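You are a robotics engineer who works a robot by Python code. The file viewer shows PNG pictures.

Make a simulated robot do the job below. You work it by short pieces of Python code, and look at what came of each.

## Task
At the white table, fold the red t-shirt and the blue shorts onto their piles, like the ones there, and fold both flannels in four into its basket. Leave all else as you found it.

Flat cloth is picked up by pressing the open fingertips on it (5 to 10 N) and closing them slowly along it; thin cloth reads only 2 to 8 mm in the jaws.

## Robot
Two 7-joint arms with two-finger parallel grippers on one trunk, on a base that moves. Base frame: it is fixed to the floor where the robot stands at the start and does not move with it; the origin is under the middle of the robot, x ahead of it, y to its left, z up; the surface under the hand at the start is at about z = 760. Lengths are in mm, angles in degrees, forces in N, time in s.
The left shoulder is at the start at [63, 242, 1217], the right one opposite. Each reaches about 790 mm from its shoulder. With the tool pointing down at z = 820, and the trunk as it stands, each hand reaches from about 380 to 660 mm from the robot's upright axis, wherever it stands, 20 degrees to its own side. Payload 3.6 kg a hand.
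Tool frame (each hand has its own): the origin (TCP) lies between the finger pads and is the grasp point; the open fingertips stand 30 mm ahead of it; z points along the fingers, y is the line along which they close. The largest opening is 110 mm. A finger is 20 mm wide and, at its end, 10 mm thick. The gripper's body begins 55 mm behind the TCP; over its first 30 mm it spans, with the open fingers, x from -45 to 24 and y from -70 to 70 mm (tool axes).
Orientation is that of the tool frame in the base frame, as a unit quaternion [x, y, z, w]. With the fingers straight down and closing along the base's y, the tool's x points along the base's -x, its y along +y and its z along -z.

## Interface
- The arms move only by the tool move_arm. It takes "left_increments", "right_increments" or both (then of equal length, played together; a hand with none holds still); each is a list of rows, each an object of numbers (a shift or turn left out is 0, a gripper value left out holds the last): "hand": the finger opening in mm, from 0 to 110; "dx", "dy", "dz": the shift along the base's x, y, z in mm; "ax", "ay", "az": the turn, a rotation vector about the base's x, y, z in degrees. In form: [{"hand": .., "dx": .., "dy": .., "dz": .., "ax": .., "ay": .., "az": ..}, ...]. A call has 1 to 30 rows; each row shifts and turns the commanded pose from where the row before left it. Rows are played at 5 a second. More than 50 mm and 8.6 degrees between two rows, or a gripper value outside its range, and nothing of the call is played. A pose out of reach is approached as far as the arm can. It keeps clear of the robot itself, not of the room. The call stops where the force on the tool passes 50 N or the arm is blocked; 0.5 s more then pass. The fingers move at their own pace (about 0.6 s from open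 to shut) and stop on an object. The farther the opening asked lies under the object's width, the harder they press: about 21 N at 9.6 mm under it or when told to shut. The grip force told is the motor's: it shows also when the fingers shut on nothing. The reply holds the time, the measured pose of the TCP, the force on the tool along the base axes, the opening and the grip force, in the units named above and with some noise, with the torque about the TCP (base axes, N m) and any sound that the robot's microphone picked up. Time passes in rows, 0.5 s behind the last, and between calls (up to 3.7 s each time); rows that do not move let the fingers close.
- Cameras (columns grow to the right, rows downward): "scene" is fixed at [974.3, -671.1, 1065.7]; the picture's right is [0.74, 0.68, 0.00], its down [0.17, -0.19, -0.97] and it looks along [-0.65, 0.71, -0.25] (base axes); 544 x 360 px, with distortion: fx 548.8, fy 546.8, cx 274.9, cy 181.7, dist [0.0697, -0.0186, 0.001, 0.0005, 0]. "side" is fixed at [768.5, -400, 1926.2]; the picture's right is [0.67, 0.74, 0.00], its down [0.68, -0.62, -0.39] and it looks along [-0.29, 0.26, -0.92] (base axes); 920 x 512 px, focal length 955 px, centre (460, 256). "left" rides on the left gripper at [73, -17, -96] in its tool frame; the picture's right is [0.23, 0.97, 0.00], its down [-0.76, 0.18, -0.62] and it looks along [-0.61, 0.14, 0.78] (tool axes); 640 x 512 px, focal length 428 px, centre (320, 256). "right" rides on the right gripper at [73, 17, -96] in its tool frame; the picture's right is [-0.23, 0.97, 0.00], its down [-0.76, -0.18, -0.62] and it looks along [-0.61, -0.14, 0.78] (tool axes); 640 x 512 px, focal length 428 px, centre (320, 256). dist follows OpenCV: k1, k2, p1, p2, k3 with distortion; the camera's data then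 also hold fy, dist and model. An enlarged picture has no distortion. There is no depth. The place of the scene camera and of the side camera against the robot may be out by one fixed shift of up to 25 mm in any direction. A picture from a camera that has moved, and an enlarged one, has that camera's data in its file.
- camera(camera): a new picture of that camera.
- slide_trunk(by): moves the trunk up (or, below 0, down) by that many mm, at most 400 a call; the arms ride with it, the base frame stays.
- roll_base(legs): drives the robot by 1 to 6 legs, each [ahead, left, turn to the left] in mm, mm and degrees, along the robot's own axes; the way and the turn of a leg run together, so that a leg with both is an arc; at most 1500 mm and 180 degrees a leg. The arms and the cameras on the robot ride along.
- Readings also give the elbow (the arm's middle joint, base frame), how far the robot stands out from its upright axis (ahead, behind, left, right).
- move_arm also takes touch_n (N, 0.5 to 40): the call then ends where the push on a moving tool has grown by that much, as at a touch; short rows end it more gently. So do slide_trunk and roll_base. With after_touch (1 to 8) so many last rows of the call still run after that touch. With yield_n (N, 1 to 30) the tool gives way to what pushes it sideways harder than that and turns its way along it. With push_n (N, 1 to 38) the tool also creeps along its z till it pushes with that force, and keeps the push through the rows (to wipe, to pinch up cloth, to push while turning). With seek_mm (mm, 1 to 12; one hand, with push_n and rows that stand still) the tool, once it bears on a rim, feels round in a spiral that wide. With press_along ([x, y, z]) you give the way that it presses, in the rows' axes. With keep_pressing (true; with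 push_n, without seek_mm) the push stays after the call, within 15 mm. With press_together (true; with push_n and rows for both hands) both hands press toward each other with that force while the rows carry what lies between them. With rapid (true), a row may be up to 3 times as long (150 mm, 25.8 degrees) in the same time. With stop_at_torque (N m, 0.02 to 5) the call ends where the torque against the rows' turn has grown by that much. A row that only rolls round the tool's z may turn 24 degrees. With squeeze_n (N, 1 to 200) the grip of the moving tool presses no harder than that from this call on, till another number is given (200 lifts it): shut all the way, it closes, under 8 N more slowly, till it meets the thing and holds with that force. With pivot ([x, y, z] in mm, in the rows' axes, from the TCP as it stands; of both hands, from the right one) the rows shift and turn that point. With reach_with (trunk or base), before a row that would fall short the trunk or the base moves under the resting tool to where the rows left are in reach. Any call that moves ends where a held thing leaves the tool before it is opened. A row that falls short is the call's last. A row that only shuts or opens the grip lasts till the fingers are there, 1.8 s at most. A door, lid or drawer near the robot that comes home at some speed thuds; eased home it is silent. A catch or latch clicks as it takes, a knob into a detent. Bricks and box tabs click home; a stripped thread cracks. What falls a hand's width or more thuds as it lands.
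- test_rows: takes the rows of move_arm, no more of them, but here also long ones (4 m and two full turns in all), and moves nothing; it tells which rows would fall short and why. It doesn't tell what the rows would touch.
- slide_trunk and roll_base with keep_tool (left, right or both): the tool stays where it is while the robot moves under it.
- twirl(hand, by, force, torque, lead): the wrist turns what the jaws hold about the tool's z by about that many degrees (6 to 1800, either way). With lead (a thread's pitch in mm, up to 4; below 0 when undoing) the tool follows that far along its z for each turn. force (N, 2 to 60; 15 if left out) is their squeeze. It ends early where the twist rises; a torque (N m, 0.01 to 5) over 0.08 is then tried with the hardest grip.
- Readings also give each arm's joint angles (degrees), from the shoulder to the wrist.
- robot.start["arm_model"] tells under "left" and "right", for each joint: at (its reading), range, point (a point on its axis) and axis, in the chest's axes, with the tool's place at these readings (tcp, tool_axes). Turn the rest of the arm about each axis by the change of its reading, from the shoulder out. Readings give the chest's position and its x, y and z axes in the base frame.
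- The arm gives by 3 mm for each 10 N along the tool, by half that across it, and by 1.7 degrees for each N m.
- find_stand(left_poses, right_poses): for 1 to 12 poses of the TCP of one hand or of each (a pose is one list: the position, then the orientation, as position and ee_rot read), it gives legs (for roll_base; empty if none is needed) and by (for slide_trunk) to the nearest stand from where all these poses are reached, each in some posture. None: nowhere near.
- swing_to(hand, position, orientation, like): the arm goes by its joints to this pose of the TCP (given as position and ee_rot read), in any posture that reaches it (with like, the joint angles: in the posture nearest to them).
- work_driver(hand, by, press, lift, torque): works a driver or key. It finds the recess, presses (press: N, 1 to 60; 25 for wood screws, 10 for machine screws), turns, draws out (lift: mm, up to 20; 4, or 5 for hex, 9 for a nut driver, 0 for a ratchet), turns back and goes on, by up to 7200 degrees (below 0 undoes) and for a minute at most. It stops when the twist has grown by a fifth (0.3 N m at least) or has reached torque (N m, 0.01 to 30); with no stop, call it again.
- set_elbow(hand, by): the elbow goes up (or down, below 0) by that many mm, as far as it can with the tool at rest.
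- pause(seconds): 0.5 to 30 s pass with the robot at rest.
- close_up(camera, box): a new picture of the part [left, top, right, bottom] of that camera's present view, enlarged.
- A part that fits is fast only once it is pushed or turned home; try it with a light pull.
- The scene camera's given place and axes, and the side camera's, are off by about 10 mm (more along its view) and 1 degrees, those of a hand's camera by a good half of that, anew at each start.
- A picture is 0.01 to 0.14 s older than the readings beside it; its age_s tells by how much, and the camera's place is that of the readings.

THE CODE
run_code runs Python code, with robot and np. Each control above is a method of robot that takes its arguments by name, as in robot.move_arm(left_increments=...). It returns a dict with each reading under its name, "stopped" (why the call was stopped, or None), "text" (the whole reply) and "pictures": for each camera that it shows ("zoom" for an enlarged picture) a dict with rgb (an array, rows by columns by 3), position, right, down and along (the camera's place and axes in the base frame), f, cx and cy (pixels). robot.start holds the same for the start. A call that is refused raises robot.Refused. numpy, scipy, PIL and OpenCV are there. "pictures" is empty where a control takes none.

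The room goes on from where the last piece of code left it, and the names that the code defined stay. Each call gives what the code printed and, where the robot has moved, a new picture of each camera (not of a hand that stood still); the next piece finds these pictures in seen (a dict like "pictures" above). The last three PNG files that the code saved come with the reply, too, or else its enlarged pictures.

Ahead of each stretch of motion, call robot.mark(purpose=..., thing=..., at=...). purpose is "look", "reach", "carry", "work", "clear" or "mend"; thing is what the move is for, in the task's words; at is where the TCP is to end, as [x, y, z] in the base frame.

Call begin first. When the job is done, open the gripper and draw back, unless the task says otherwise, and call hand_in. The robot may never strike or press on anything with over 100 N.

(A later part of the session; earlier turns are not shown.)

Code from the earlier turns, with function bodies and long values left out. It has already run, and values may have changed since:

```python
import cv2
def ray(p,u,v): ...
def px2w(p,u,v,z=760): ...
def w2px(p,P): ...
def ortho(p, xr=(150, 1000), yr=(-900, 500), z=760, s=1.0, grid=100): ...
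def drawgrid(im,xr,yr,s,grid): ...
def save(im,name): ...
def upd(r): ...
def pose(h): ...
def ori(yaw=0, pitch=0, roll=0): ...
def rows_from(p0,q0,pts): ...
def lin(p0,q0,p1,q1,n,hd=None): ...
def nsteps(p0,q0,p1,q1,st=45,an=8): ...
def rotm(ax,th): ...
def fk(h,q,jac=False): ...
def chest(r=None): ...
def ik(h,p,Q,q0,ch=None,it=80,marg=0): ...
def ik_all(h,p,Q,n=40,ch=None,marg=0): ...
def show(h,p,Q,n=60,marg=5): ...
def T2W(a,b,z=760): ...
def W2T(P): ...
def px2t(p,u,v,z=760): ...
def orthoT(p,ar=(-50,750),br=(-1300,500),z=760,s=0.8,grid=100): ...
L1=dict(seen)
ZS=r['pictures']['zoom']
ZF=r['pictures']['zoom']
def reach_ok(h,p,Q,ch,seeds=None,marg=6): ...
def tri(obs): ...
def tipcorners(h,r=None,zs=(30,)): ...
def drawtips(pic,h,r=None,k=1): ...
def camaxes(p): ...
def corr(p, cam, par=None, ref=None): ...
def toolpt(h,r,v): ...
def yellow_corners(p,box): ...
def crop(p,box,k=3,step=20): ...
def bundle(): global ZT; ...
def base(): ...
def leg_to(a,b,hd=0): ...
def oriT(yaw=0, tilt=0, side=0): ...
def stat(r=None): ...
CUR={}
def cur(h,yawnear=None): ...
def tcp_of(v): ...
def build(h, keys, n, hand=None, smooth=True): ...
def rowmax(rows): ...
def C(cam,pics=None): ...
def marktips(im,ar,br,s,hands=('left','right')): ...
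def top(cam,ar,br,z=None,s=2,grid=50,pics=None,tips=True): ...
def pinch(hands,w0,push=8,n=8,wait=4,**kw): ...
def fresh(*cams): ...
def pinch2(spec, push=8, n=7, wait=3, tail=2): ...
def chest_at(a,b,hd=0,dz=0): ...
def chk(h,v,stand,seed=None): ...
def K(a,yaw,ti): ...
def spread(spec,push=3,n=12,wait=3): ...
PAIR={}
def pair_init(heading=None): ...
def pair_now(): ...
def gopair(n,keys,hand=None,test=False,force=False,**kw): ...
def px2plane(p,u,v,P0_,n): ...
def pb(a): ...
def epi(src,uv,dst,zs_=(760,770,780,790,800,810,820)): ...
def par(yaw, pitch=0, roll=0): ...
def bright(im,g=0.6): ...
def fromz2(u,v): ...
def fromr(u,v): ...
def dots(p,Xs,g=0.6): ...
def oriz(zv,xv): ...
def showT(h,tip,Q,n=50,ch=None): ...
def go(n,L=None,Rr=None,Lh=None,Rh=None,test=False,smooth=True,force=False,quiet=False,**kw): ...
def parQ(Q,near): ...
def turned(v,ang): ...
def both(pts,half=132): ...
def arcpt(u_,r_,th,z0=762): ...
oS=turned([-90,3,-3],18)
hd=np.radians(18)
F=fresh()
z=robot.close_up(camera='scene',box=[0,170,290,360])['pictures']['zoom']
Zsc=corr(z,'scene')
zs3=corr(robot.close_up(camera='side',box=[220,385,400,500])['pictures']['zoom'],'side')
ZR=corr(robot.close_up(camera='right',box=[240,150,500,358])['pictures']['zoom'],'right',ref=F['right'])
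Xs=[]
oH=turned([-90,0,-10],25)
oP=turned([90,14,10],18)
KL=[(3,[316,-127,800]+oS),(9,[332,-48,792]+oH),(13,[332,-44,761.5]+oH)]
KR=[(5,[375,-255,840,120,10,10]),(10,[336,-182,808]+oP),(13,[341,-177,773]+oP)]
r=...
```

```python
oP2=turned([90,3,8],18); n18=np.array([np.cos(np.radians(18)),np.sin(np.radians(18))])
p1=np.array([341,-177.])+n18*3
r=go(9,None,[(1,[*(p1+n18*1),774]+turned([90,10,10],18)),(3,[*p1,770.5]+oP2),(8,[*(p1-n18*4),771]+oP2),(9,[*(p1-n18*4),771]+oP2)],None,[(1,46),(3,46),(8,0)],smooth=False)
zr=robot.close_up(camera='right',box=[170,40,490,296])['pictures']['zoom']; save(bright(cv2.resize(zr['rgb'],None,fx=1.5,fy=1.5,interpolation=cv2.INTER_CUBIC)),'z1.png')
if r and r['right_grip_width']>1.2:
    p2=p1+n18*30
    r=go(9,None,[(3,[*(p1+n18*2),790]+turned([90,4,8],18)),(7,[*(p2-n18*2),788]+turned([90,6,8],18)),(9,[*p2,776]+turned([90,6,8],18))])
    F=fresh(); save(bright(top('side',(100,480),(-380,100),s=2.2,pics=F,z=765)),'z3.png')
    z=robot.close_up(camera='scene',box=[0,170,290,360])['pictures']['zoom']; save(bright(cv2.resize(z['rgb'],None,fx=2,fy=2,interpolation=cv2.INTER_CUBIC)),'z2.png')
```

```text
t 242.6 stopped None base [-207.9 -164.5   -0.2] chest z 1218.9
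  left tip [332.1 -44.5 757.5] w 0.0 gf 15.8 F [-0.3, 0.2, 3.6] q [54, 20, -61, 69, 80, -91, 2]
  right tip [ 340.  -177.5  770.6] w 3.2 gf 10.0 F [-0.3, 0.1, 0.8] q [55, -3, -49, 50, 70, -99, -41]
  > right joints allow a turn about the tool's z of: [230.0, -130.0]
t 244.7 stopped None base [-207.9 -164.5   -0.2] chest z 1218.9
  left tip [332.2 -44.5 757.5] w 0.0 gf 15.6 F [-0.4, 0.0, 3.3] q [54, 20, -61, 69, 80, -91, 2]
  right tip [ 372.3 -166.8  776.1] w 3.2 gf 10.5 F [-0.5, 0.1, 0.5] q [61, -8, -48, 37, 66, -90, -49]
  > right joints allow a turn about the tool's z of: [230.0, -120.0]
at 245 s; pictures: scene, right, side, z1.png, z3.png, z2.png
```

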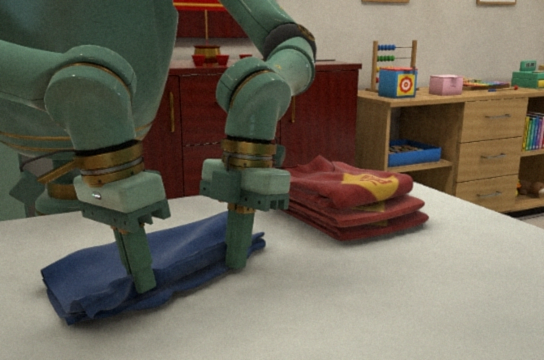

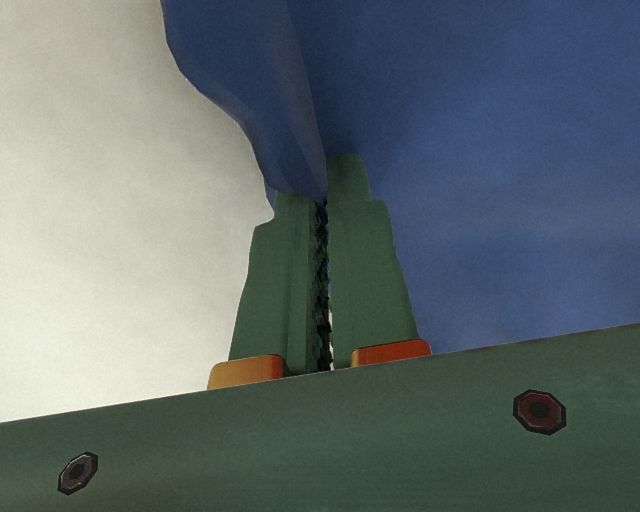

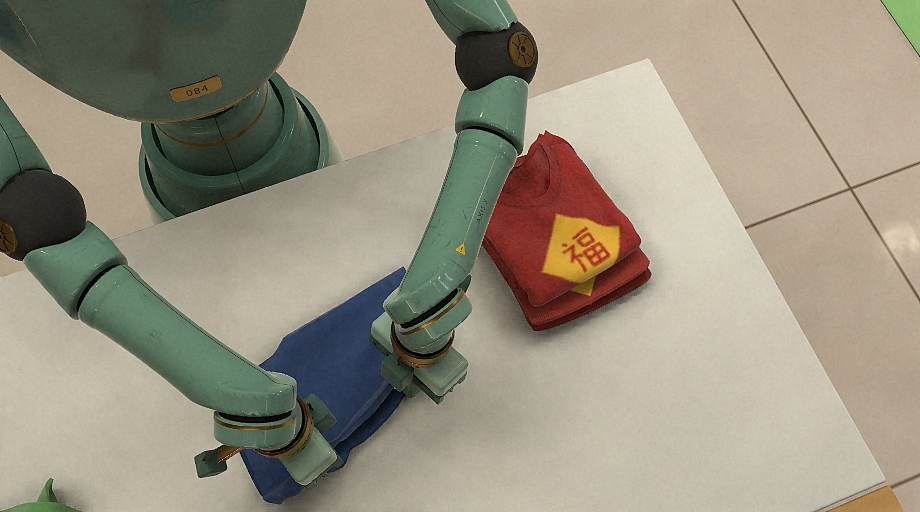

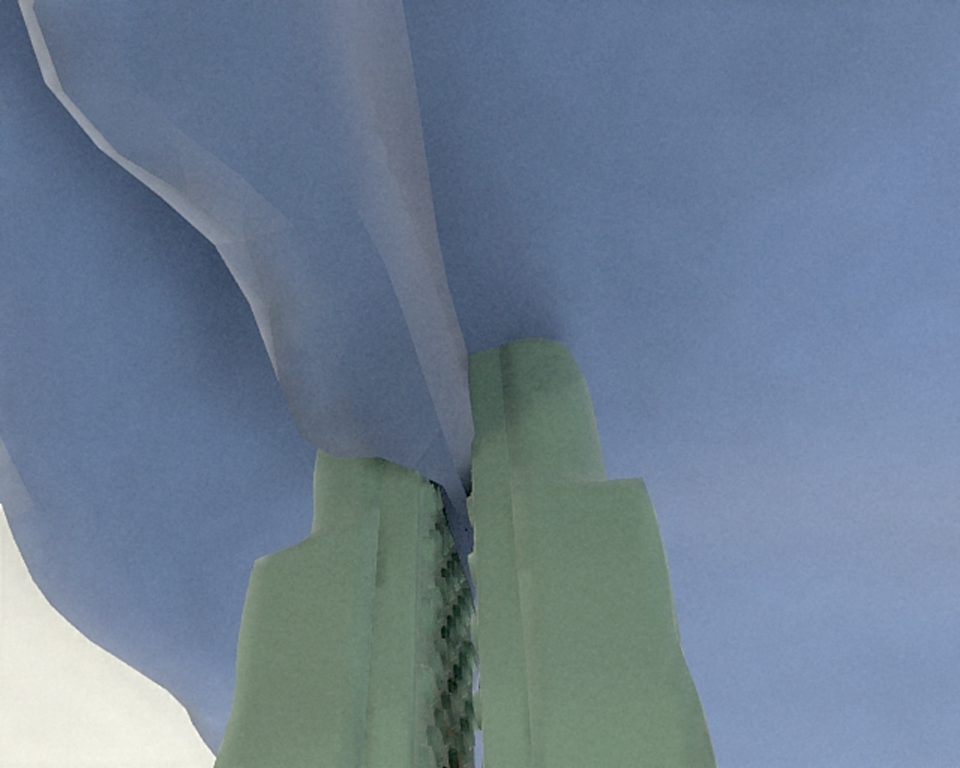

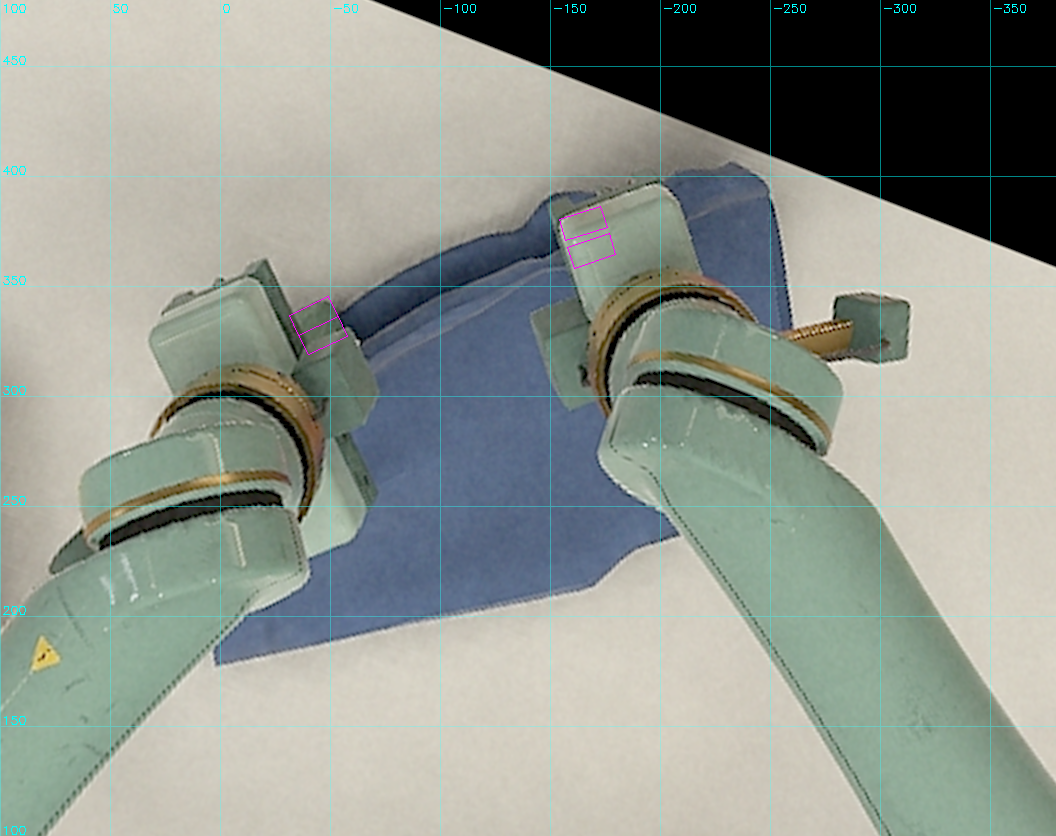

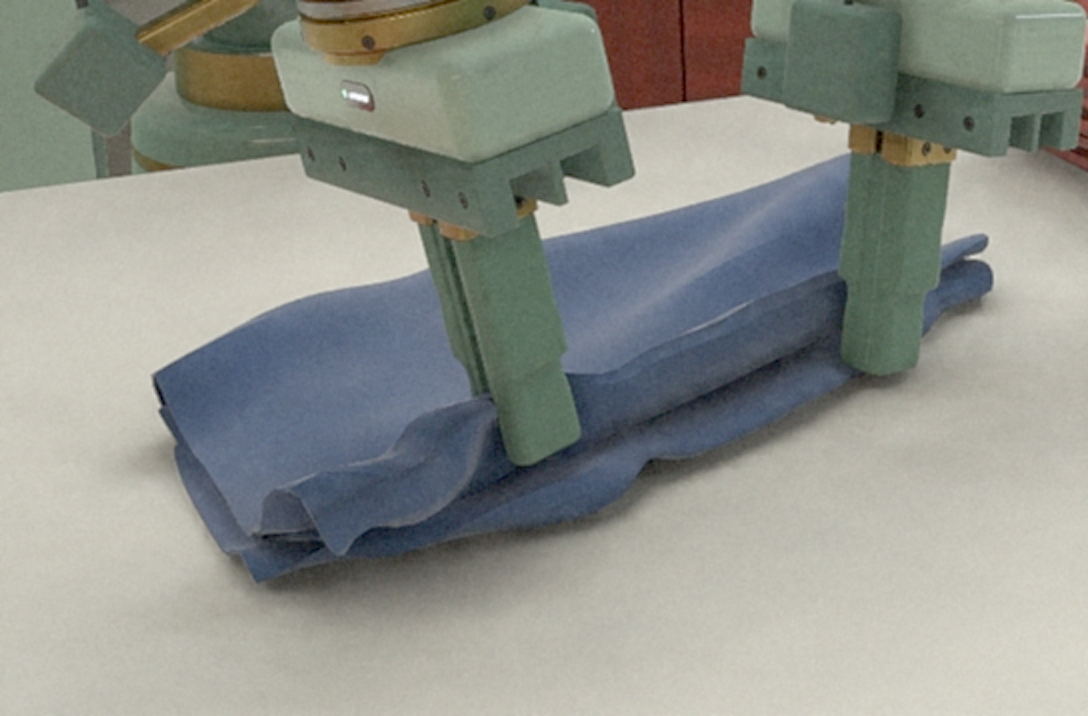

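```python
robot.mark(purpose='clear',thing='blue shorts',at=T2W(380,-200,860).tolist())
KR=[(2,[*(p2+n18*9),777]+turned([90,8,8],18)),(5,[*(p2+n18*26),781]+turned([90,12,8],18)),(8,[*(p2+n18*22),812]+turned([90,10,8],24)),(14,[385,-235,850,160,6,4])]
KL=[(4,[331,-42,805]+oH),(14,[220,-60,840,-10,8,-2])]
r=go(14,KL,KR,[(4,0),(10,44)],[(1,10),(2,22),(8,22),(12,44)])
F=fresh(); save(bright(top('side',(100,480),(-380,100),s=2.2,pics=F,z=765)),'z3.png')
z=robot.close_up(camera='scene',box=[0,170,290,360])['pictures']['zoom']; save(bright(cv2.resize(z['rgb'],None,fx=2,fy=2,interpolation=cv2.INTER_CUBIC)),'z2.png')
```

```text
t 249.0 stopped None base [-207.9 -164.5   -0.2] chest z 1218.9
  left tip [219.4 -59.6 837.9] w 43.6 gf 0.1 F [0.4, -0.1, 0.0] q [54, 31, -70, 110, 85, -115, 98]
  right tip [ 385.3 -234.6  849.1] w 42.4 gf 0.0 F [-0.2, 0.0, 0.3] q [62, 5, -50, 60, 76, -110, -87]
  > left joints allow a turn about the tool's z of: [270.0, -70.0] | right joints allow a turn about the tool's z of: [280.0, -80.0]
at 249 s; pictures: scene, right, left, side, z3.png, z2.png
```

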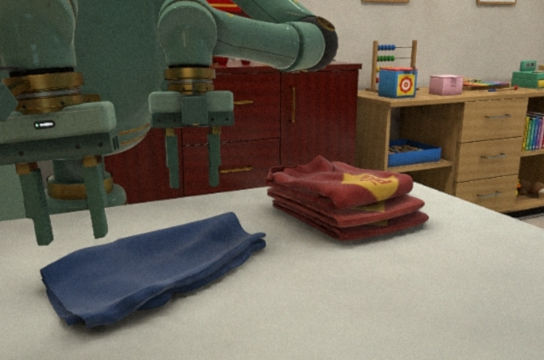

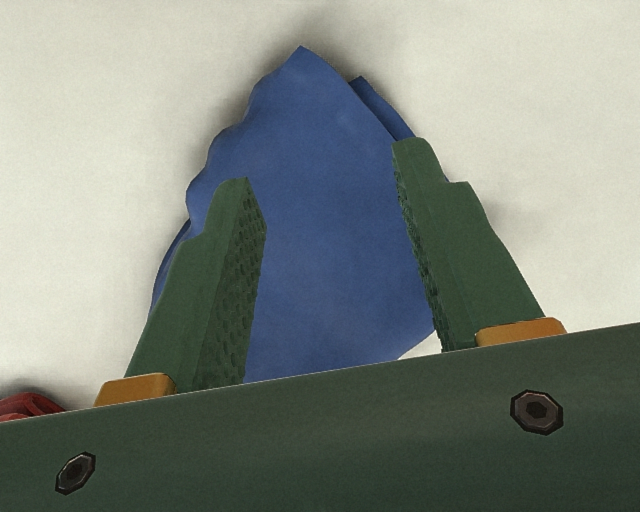

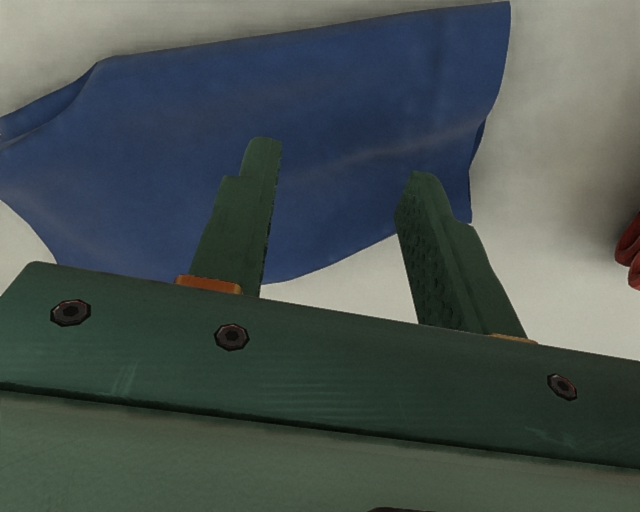

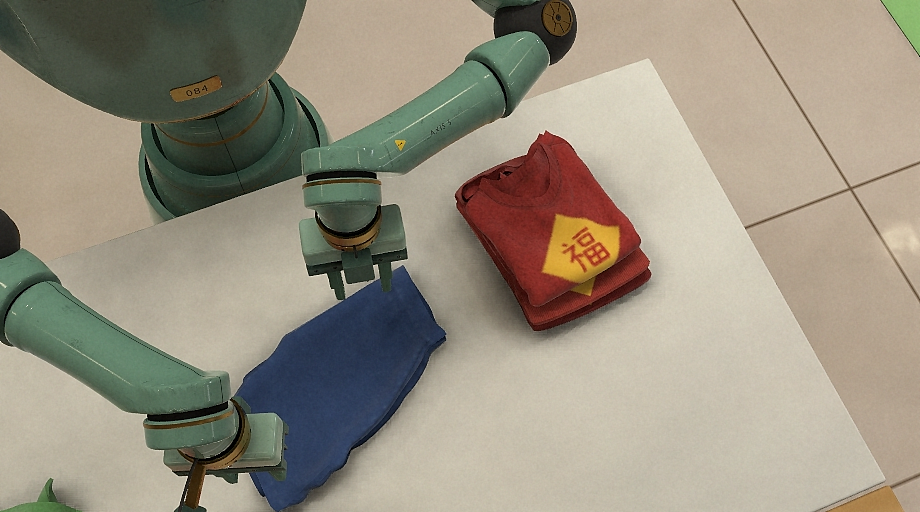

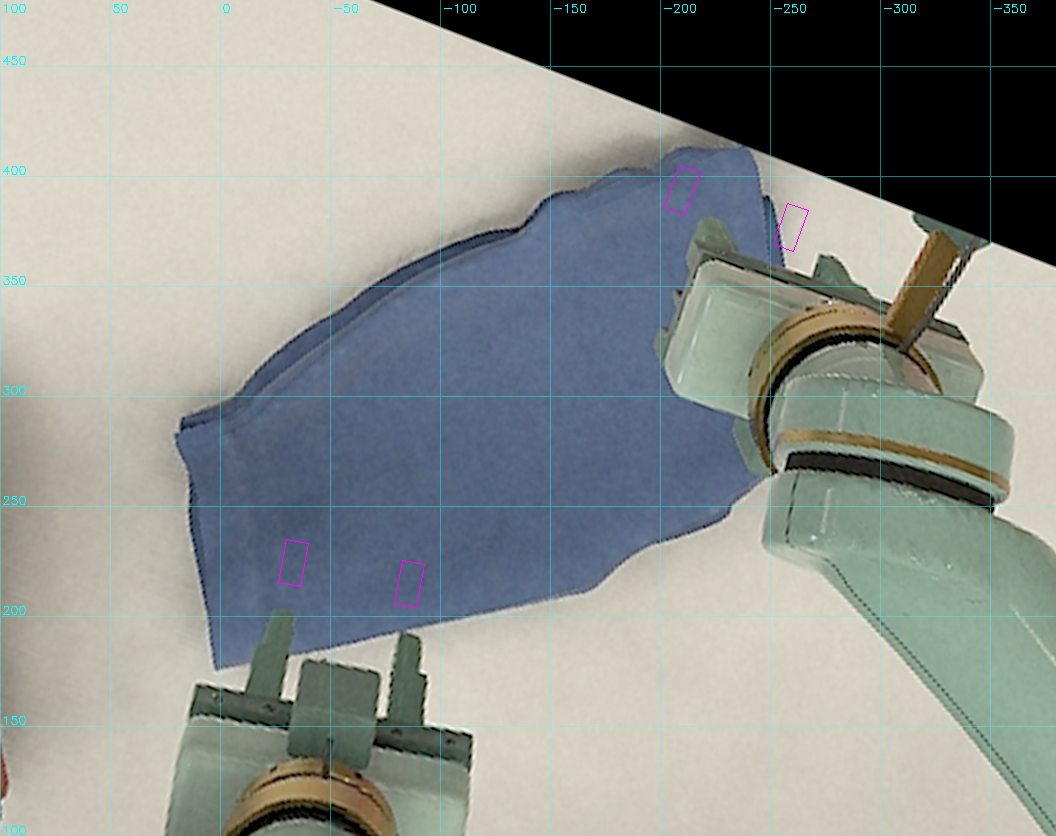

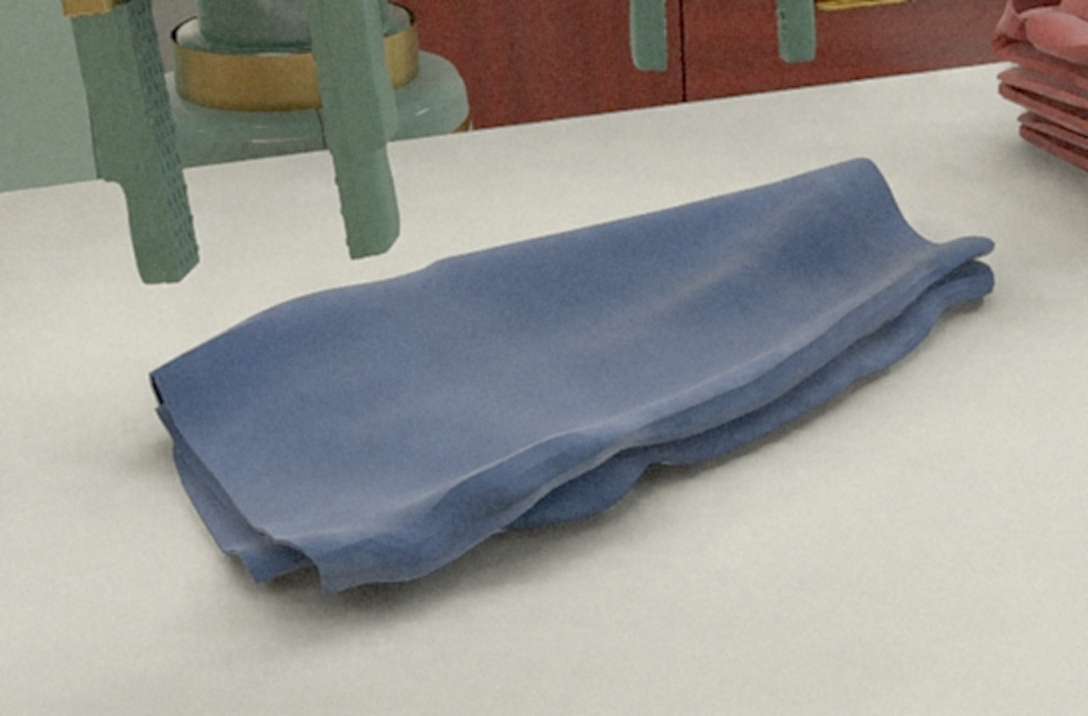

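```python
robot.mark(purpose='reach',thing='blue shorts',at=T2W(357,-130,793).tolist())
upd(robot.roll_base(legs=[leg_to(-208,-160,12)])); stat()
CUR['left']=cur('left',0); CUR['right']=cur('right',172)
oL=turned([0,9,0],11.5); oR=turned([180,-3,0],11.5)
KL=[(8,[238,-150,795]+oL),(12,[239,-154,765]+oL)]
KR=[(8,[358,-130,797]+oR),(12,[356,-130,767]+oR)]
r=go(12,KL,KR,[(1,46)],[(1,46)])
if r:
    F=fresh(); save(bright(np.hstack([top(c,(170,420),(-260,-30),s=2.2,pics=F,z=765) for c in ('left','right')])),'z3.png')
```

```text
t 250.2 stopped None base [-206.8 -162.3   12.1] chest z 1219.0
  left tip [188.1  30.6 838. ] w 43.6 gf 0.0 F [0.4, -0.1, -0.3] q [54, 30, -70, 110, 86, -115, 97]
  right tip [ 386.4 -106.5  849.3] w 42.4 gf 0.0 F [0.1, -0.2, 0.5] q [62, 5, -50, 60, 76, -110, -87]
t 253.2 stopped None base [-206.8 -162.1   12.1] chest z 1219.1
  left tip [ 238.6 -153.6  765.8] w 45.6 gf 0.2 F [0.2, 0.0, 0.4] q [54, -6, -78, 69, 69, -103, 104]
  right tip [ 355.9 -129.5  767.3] w 46.4 gf 0.1 F [-0.1, -0.2, 1.3] q [59, 2, -53, 45, 75, -104, -113]
  > left joints allow a turn about the tool's z of: [280.0, -80.0] | right joints allow a turn about the tool's z of: [120.0, -60.0]
at 253 s; pictures: scene, right, left, side, z3.png
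```

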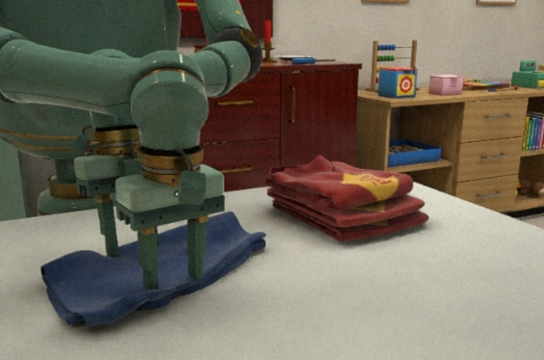

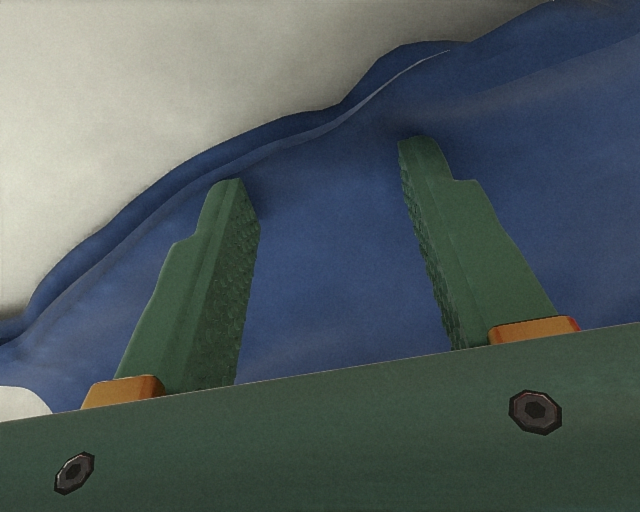

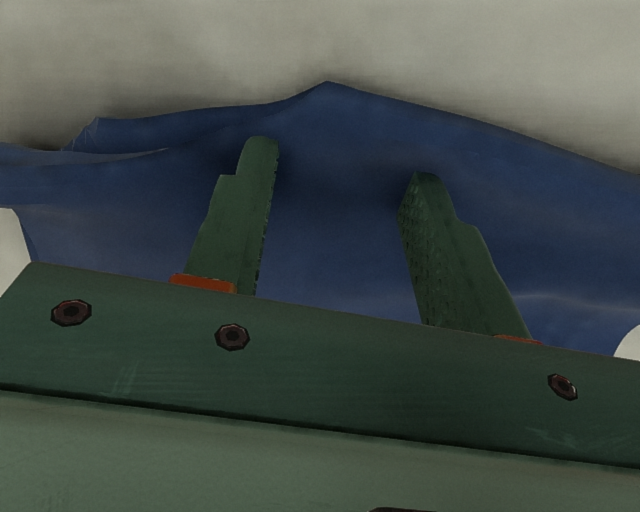

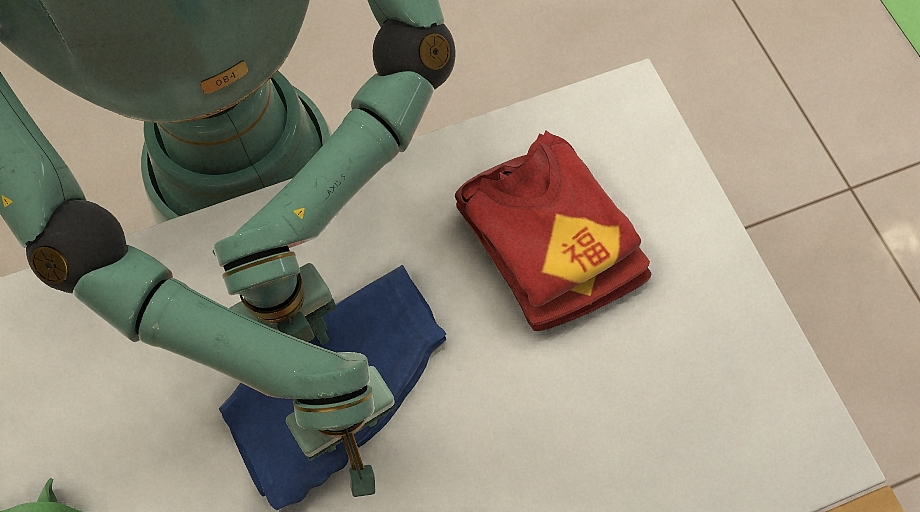

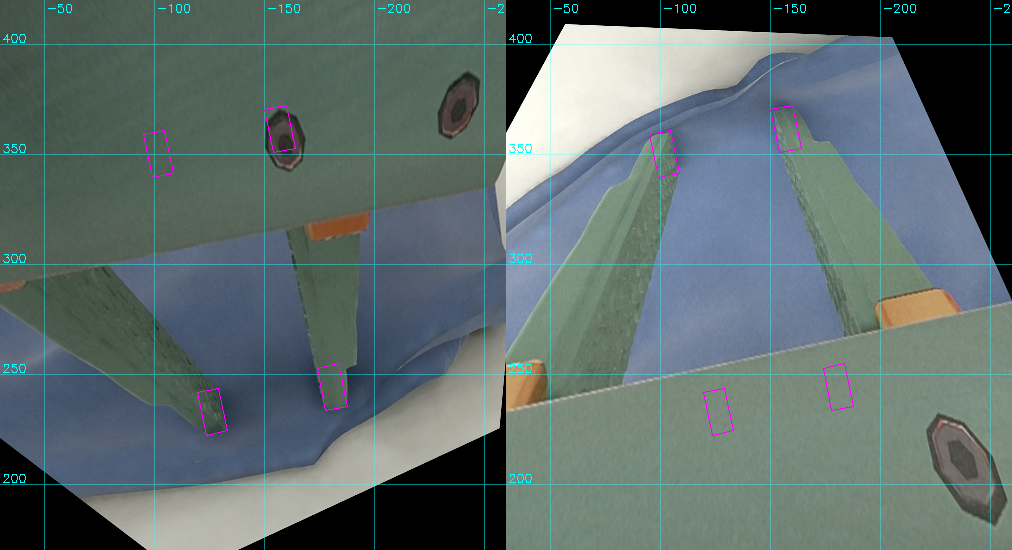

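```python
import inspect
stat()
```

```text
t 253.2 stopped None base [-206.8 -162.1   12.1] chest z 1219.1
  left tip [ 238.6 -153.6  765.8] w 45.6 gf 0.2 F [0.2, 0.0, 0.4] q [54, -6, -78, 69, 69, -103, 104]
  right tip [ 355.9 -129.5  767.3] w 46.4 gf 0.1 F [-0.1, -0.2, 1.3] q [59, 2, -53, 45, 75, -104, -113]
  > left joints allow a turn about the tool's z of: [280.0, -80.0] | right joints allow a turn about the tool's z of: [120.0, -60.0]
at 253 s; pictures: none, as the robot has not moved
```

```python
F=fresh('side','scene','left','right')
save(F['side']['rgb'],'a.png'); save(F['scene']['rgb'],'b.png')
save(top('side',(0,650),(-500,450),s=1.2,pics=F),'c.png')
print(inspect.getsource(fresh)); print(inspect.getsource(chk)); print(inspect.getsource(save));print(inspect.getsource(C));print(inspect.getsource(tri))
print(type(L1), L1.keys() if hasattr(L1,'keys') else None)
```

```text
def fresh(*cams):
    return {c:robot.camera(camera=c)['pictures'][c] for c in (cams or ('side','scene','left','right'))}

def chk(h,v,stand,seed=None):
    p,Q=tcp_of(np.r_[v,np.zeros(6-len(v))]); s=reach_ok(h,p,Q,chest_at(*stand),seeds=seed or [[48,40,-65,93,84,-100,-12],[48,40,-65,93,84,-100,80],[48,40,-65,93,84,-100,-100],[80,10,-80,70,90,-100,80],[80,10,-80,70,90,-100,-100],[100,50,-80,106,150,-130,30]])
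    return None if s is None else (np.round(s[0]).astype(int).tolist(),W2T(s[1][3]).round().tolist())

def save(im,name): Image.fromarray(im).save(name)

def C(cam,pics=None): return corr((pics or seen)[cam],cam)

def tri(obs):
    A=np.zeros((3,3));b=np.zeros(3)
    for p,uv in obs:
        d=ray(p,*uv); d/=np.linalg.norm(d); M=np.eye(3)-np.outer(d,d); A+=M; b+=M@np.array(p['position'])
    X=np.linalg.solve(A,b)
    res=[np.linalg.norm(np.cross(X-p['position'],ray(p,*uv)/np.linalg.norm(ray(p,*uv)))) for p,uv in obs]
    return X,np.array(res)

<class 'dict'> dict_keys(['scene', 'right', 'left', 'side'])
at 253 s; pictures: a.png, b.png, c.png
```

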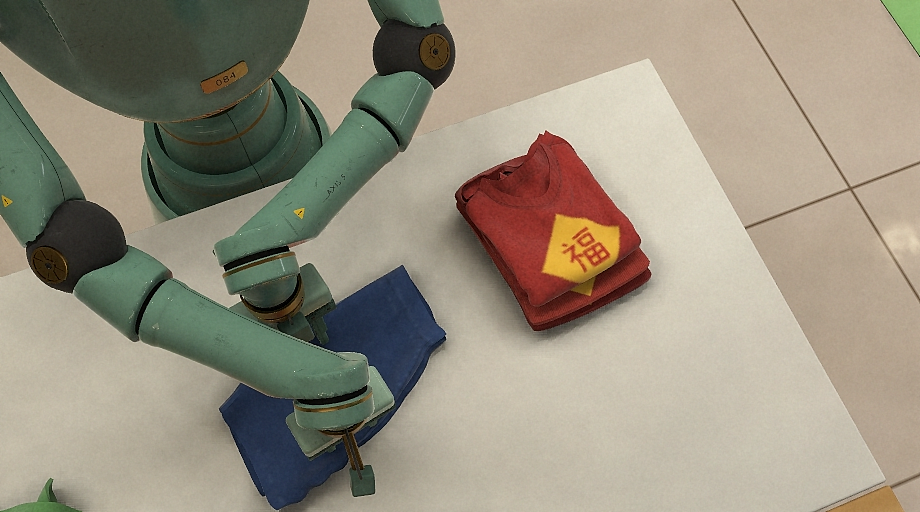

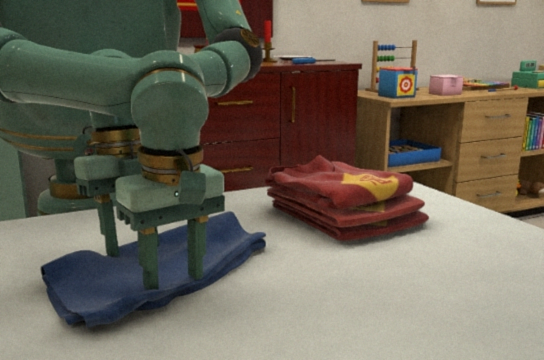

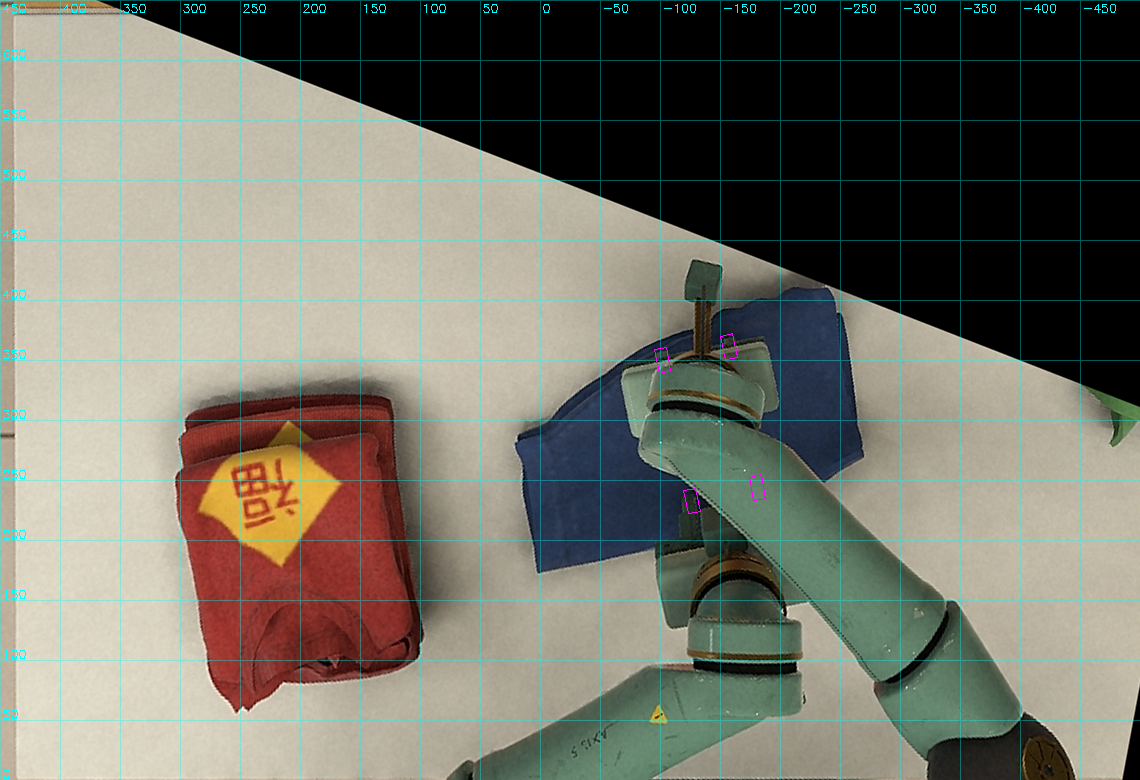

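```python
save(L1['right']['rgb'],'a.png')
print(type(ZS),type(ZF))
for nm,Z in (('b.png',ZS),('c.png',ZF)):
    save(Z['rgb'] if 'rgb' in Z else list(Z.values())[0]['rgb'],nm)
print(W2T(np.array(L1['right']['position'])))
```

```text
<class 'dict'> <class 'dict'>
[ 275.  -296.  1257.9]
at 253 s; pictures: a.png, b.png, c.png
```

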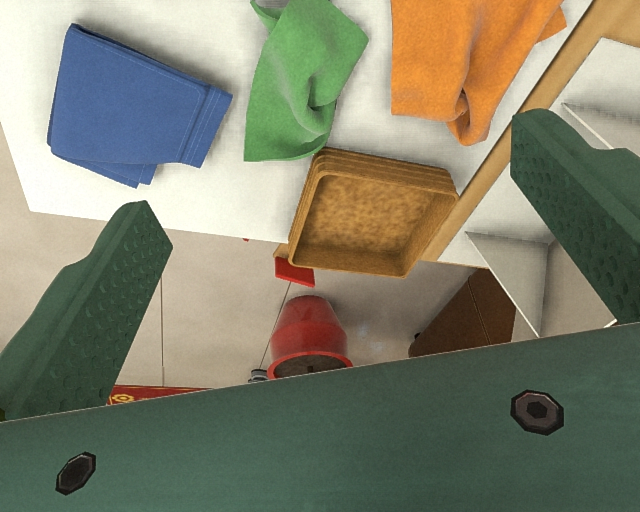

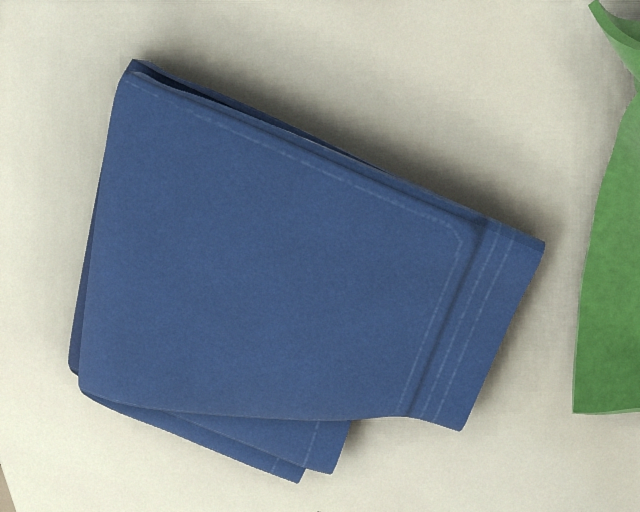

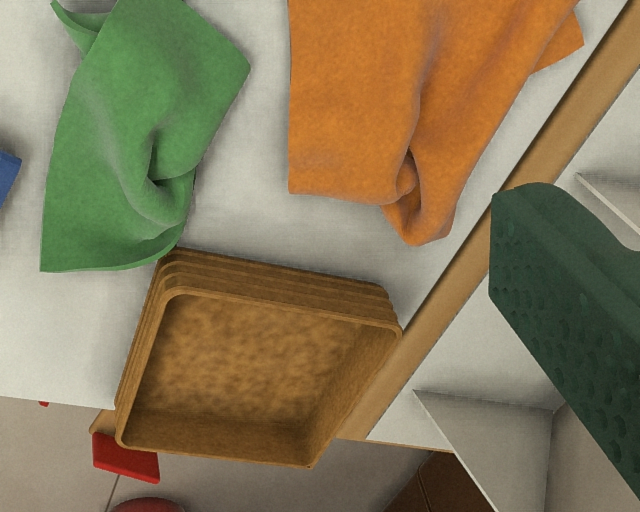

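```python
robot.mark(purpose='reach',thing='blue shorts',at=T2W(297,-141,790).tolist())
r=pinch2({'left':(46,(0,0)),'right':(46,(0,0))},push=9,n=8,wait=4)
print(r['text'])
print(W2T(np.array([0,0,0.])))
```

```text
t 257.6 stopped None base [-206.8 -162.1   12.1] chest z 1219.2
  left tip [ 239.7 -153.4  761.5] w 7.6 gf 15.1 F [1.3, 1.2, 10.6] q [54, -6, -78, 68, 68, -102, 103]
  right tip [ 355.2 -128.7  761.8] w 8.4 gf 14.2 F [-1.1, 0.0, 7.7] q [59, 1, -54, 44, 74, -103, -115]
  > left joints allow a turn about the tool's z of: [280.0, -80.0] | right joints allow a turn about the tool's z of: [100.0, -50.0]
clock: 257.6
left_position: [358.0, -301.9, 791.1]
left_ee_rot: [0.081, 0.994, -0.007, 0.078]
left_force: [1.3, 1.2, 10.6]
left_mean force: [0.22, 0.39, 8.25]
left_torque: [0.1, 0.03, 0.03]
left_grip_width: 7.6
left_finger_force: 15.1
left_joint angles: [54.0, -6.3, -78.3, 68.3, 67.8, -101.7, 102.7]
left_elbow: [257.9, -19.0, 1011.9]
right_position: [480.7, -321.1, 791.8]
right_ee_rot: [0.996, -0.082, -0.023, -0.003]
right_force: [-1.1, 0.0, 7.7]
right_mean force: [-0.44, -0.24, 7.37]
right_torque: [-0.01, -0.02, -0.02]
right_grip_width: 8.4
right_finger_force: 14.2
right_joint angles: [59.1, 1.1, -53.6, 43.7, 74.0, -102.6, -114.6]
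right_elbow: [224.0, -422.0, 1038.8]
left joints allow a turn about the tool's z of: [280.0, -80.0]
right joints allow a turn about the tool's z of: [100.0, -50.0]
trunk travel left (down, up): [-332.0, 431.0]
robot x, y, heading: [-57.6, -151.5, -8.8]
stands out: [670.0, 310.0, 300.0, 310.0]
chest position: [-15.8, -157.2, 1219.2]
chest axes: [[0.981, -0.1529, -0.1192], [0.1539, 0.9881, -0.0002], [0.1178, -0.0181, 0.9929]]
[-207.    0.    0.]
at 258 s; pictures: scene, right, left, side
```

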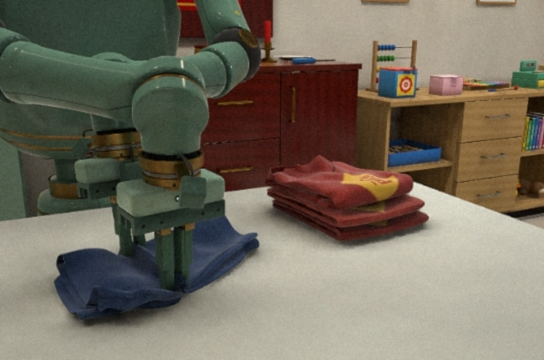

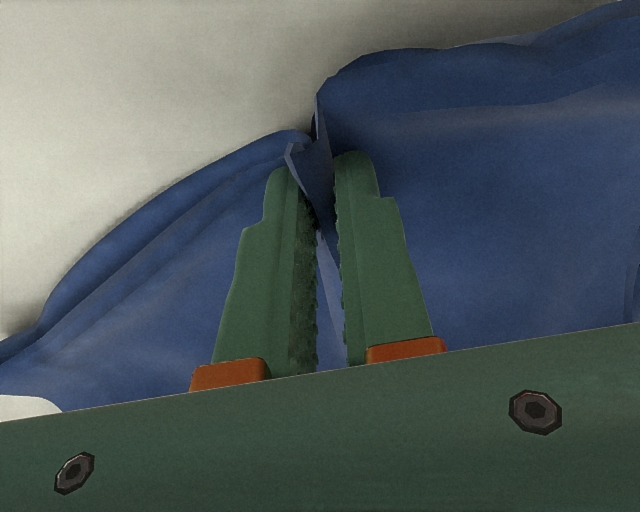

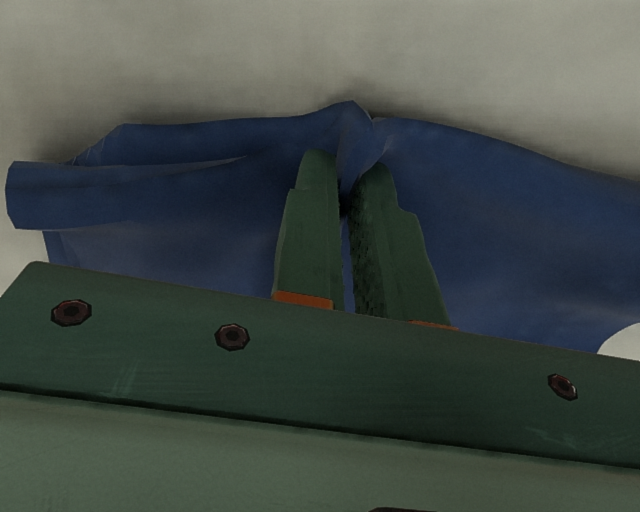

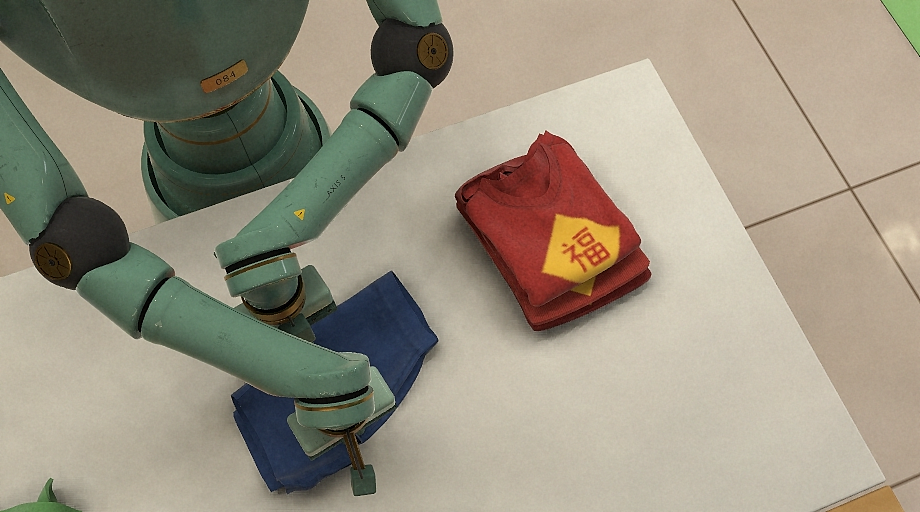

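```python
v=pair_init(101.5); print(v.round(1))
CUR['left']=cur('left',11); CUR['right']=cur('right',191)
keys=[(4,[296,-140,880,100,0]),(8,[294,-135,975,85,0]),(21,[285,-112,1000,12,0])]
robot.mark(purpose='carry',thing='blue shorts',at=T2W(285,-112,1030).tolist())
gopair(21,keys,test=True)
```

```text
[ 297.5 -141.1  761.7  101.5    0. ]
test {'left_increments': (np.float64(31.8), np.float64(6.9)), 'right_increments': (np.float64(31.8), np.float64(6.9))} every row is in reach
at 258 s; pictures: scene, side
```

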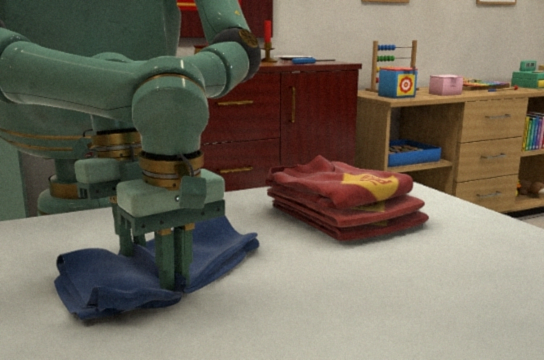

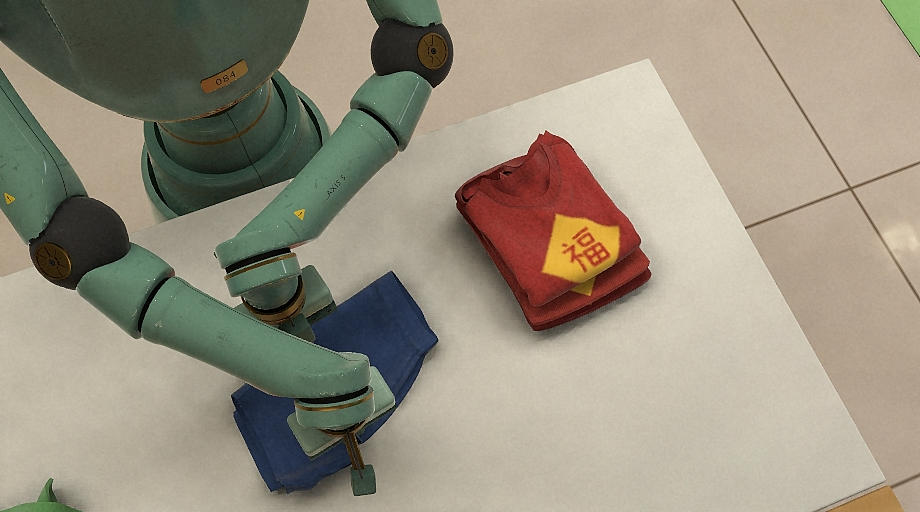

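```python
r=gopair(21,keys)
```

```text
t 262.3 stopped None base [-206.8 -162.1   12.1] chest z 1219.7
  left tip [272.3 -54.9 995.3] w 6.8 gf 12.9 F [0.3, -1.9, -0.5] q [71, 8, -54, 88, 118, -139, 29]
  right tip [ 297.7 -170.   996.1] w 7.2 gf 11.5 F [0.5, 1.7, 0.2] q [83, 29, -71, 96, 124, -125, 18]
  > left joints allow a turn about the tool's z of: [210.0, -200.0] | right joints allow a turn about the tool's z of: [200.0, -210.0]
at 262 s; pictures: scene, right, left, side
```

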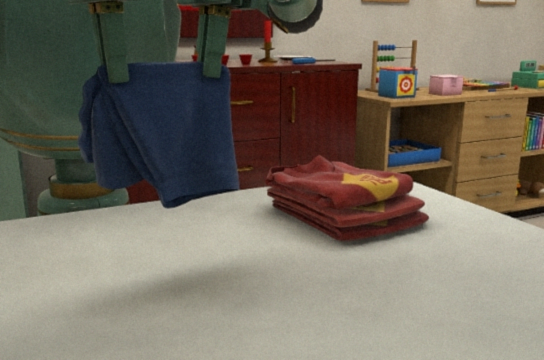

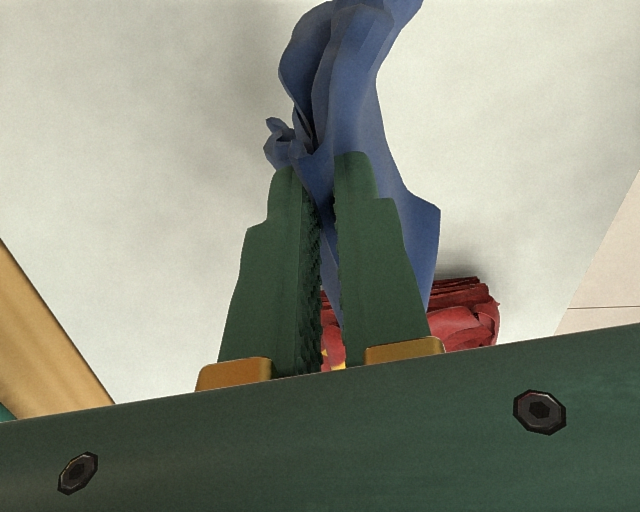

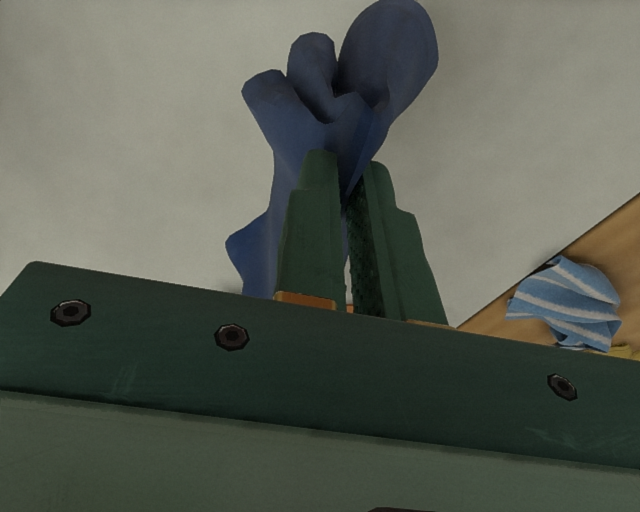

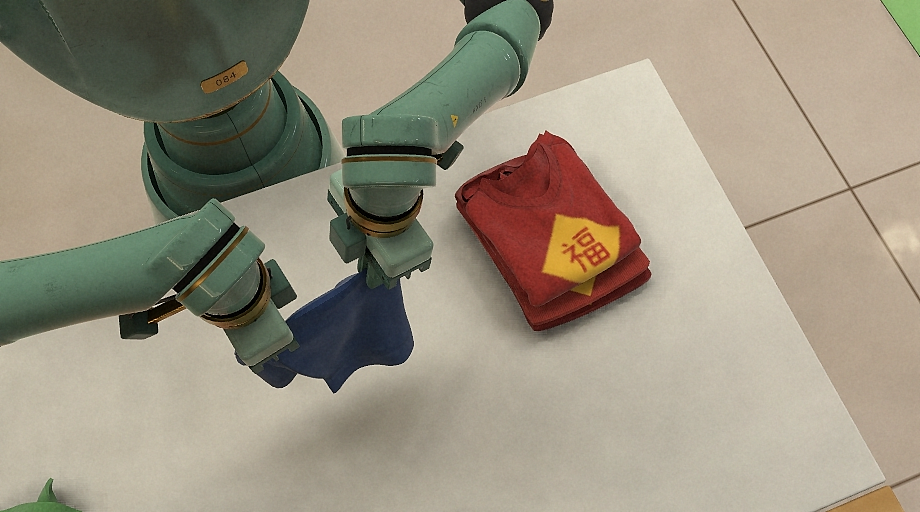

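```python
z=robot.close_up(camera='scene',box=[40,20,300,230])['pictures']['zoom']; save(z['rgb'],'a.png')
z2=robot.close_up(camera='side',box=[200,220,460,420])['pictures']['zoom']; save(z2['rgb'],'b.png')
print(z['rgb'].shape,z2['rgb'].shape)
ZH=(corr(z,'scene'),corr(z2,'side'))
```

```text
(358, 544, 3) (512, 920, 3)
at 264 s; pictures: a.png, b.png
```

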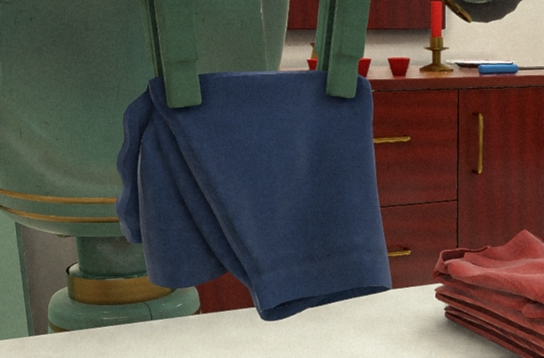

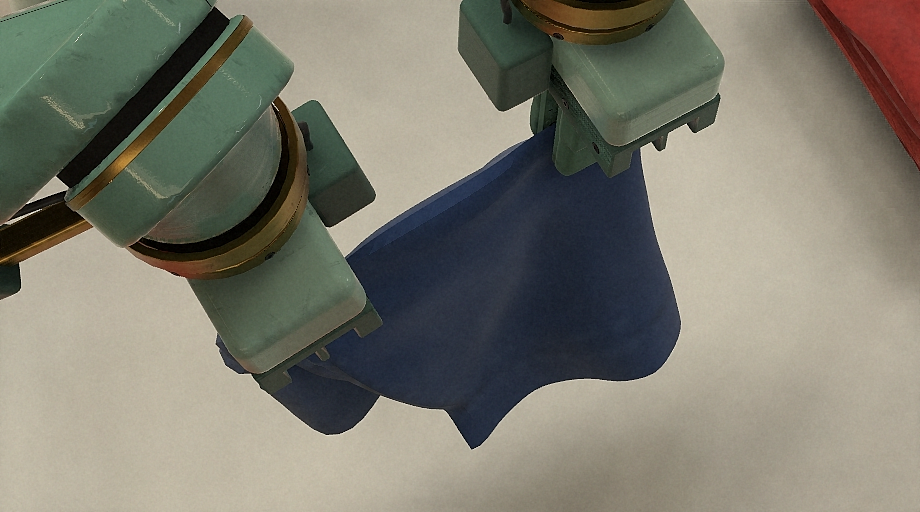

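```python
robot.mark(purpose='carry',thing='blue shorts',at=T2W(177,-642,1025).tolist())
lg=leg_to(-285,-480,-13); print(lg)
r=upd(robot.roll_base(legs=[lg])); stat()
CUR['left']=cur('left',-103); CUR['right']=cur('right',77)
PAIR['v']=np.r_[PAIR['v'][:3],-13,0]; print(pair_now().round(1))
```

```text
[-76.34532462920946, -321.08592101738213, -25.099999999999998]
t 266.3 stopped None base [-285.5 -477.3  -13. ] chest z 1219.4
  left tip [ 194.6 -584.1  995.3] w 6.4 gf 12.6 F [-0.7, -1.6, -0.8] q [71, 8, -54, 88, 118, -139, 29]
  right tip [ 168.8 -699.4  995.9] w 7.2 gf 10.8 F [0.7, 1.5, 0.4] q [83, 29, -71, 96, 124, -125, 18]
[ 181.7 -641.8  995.6  -13.    -0.3]
at 266 s; pictures: scene, right, left, side
```

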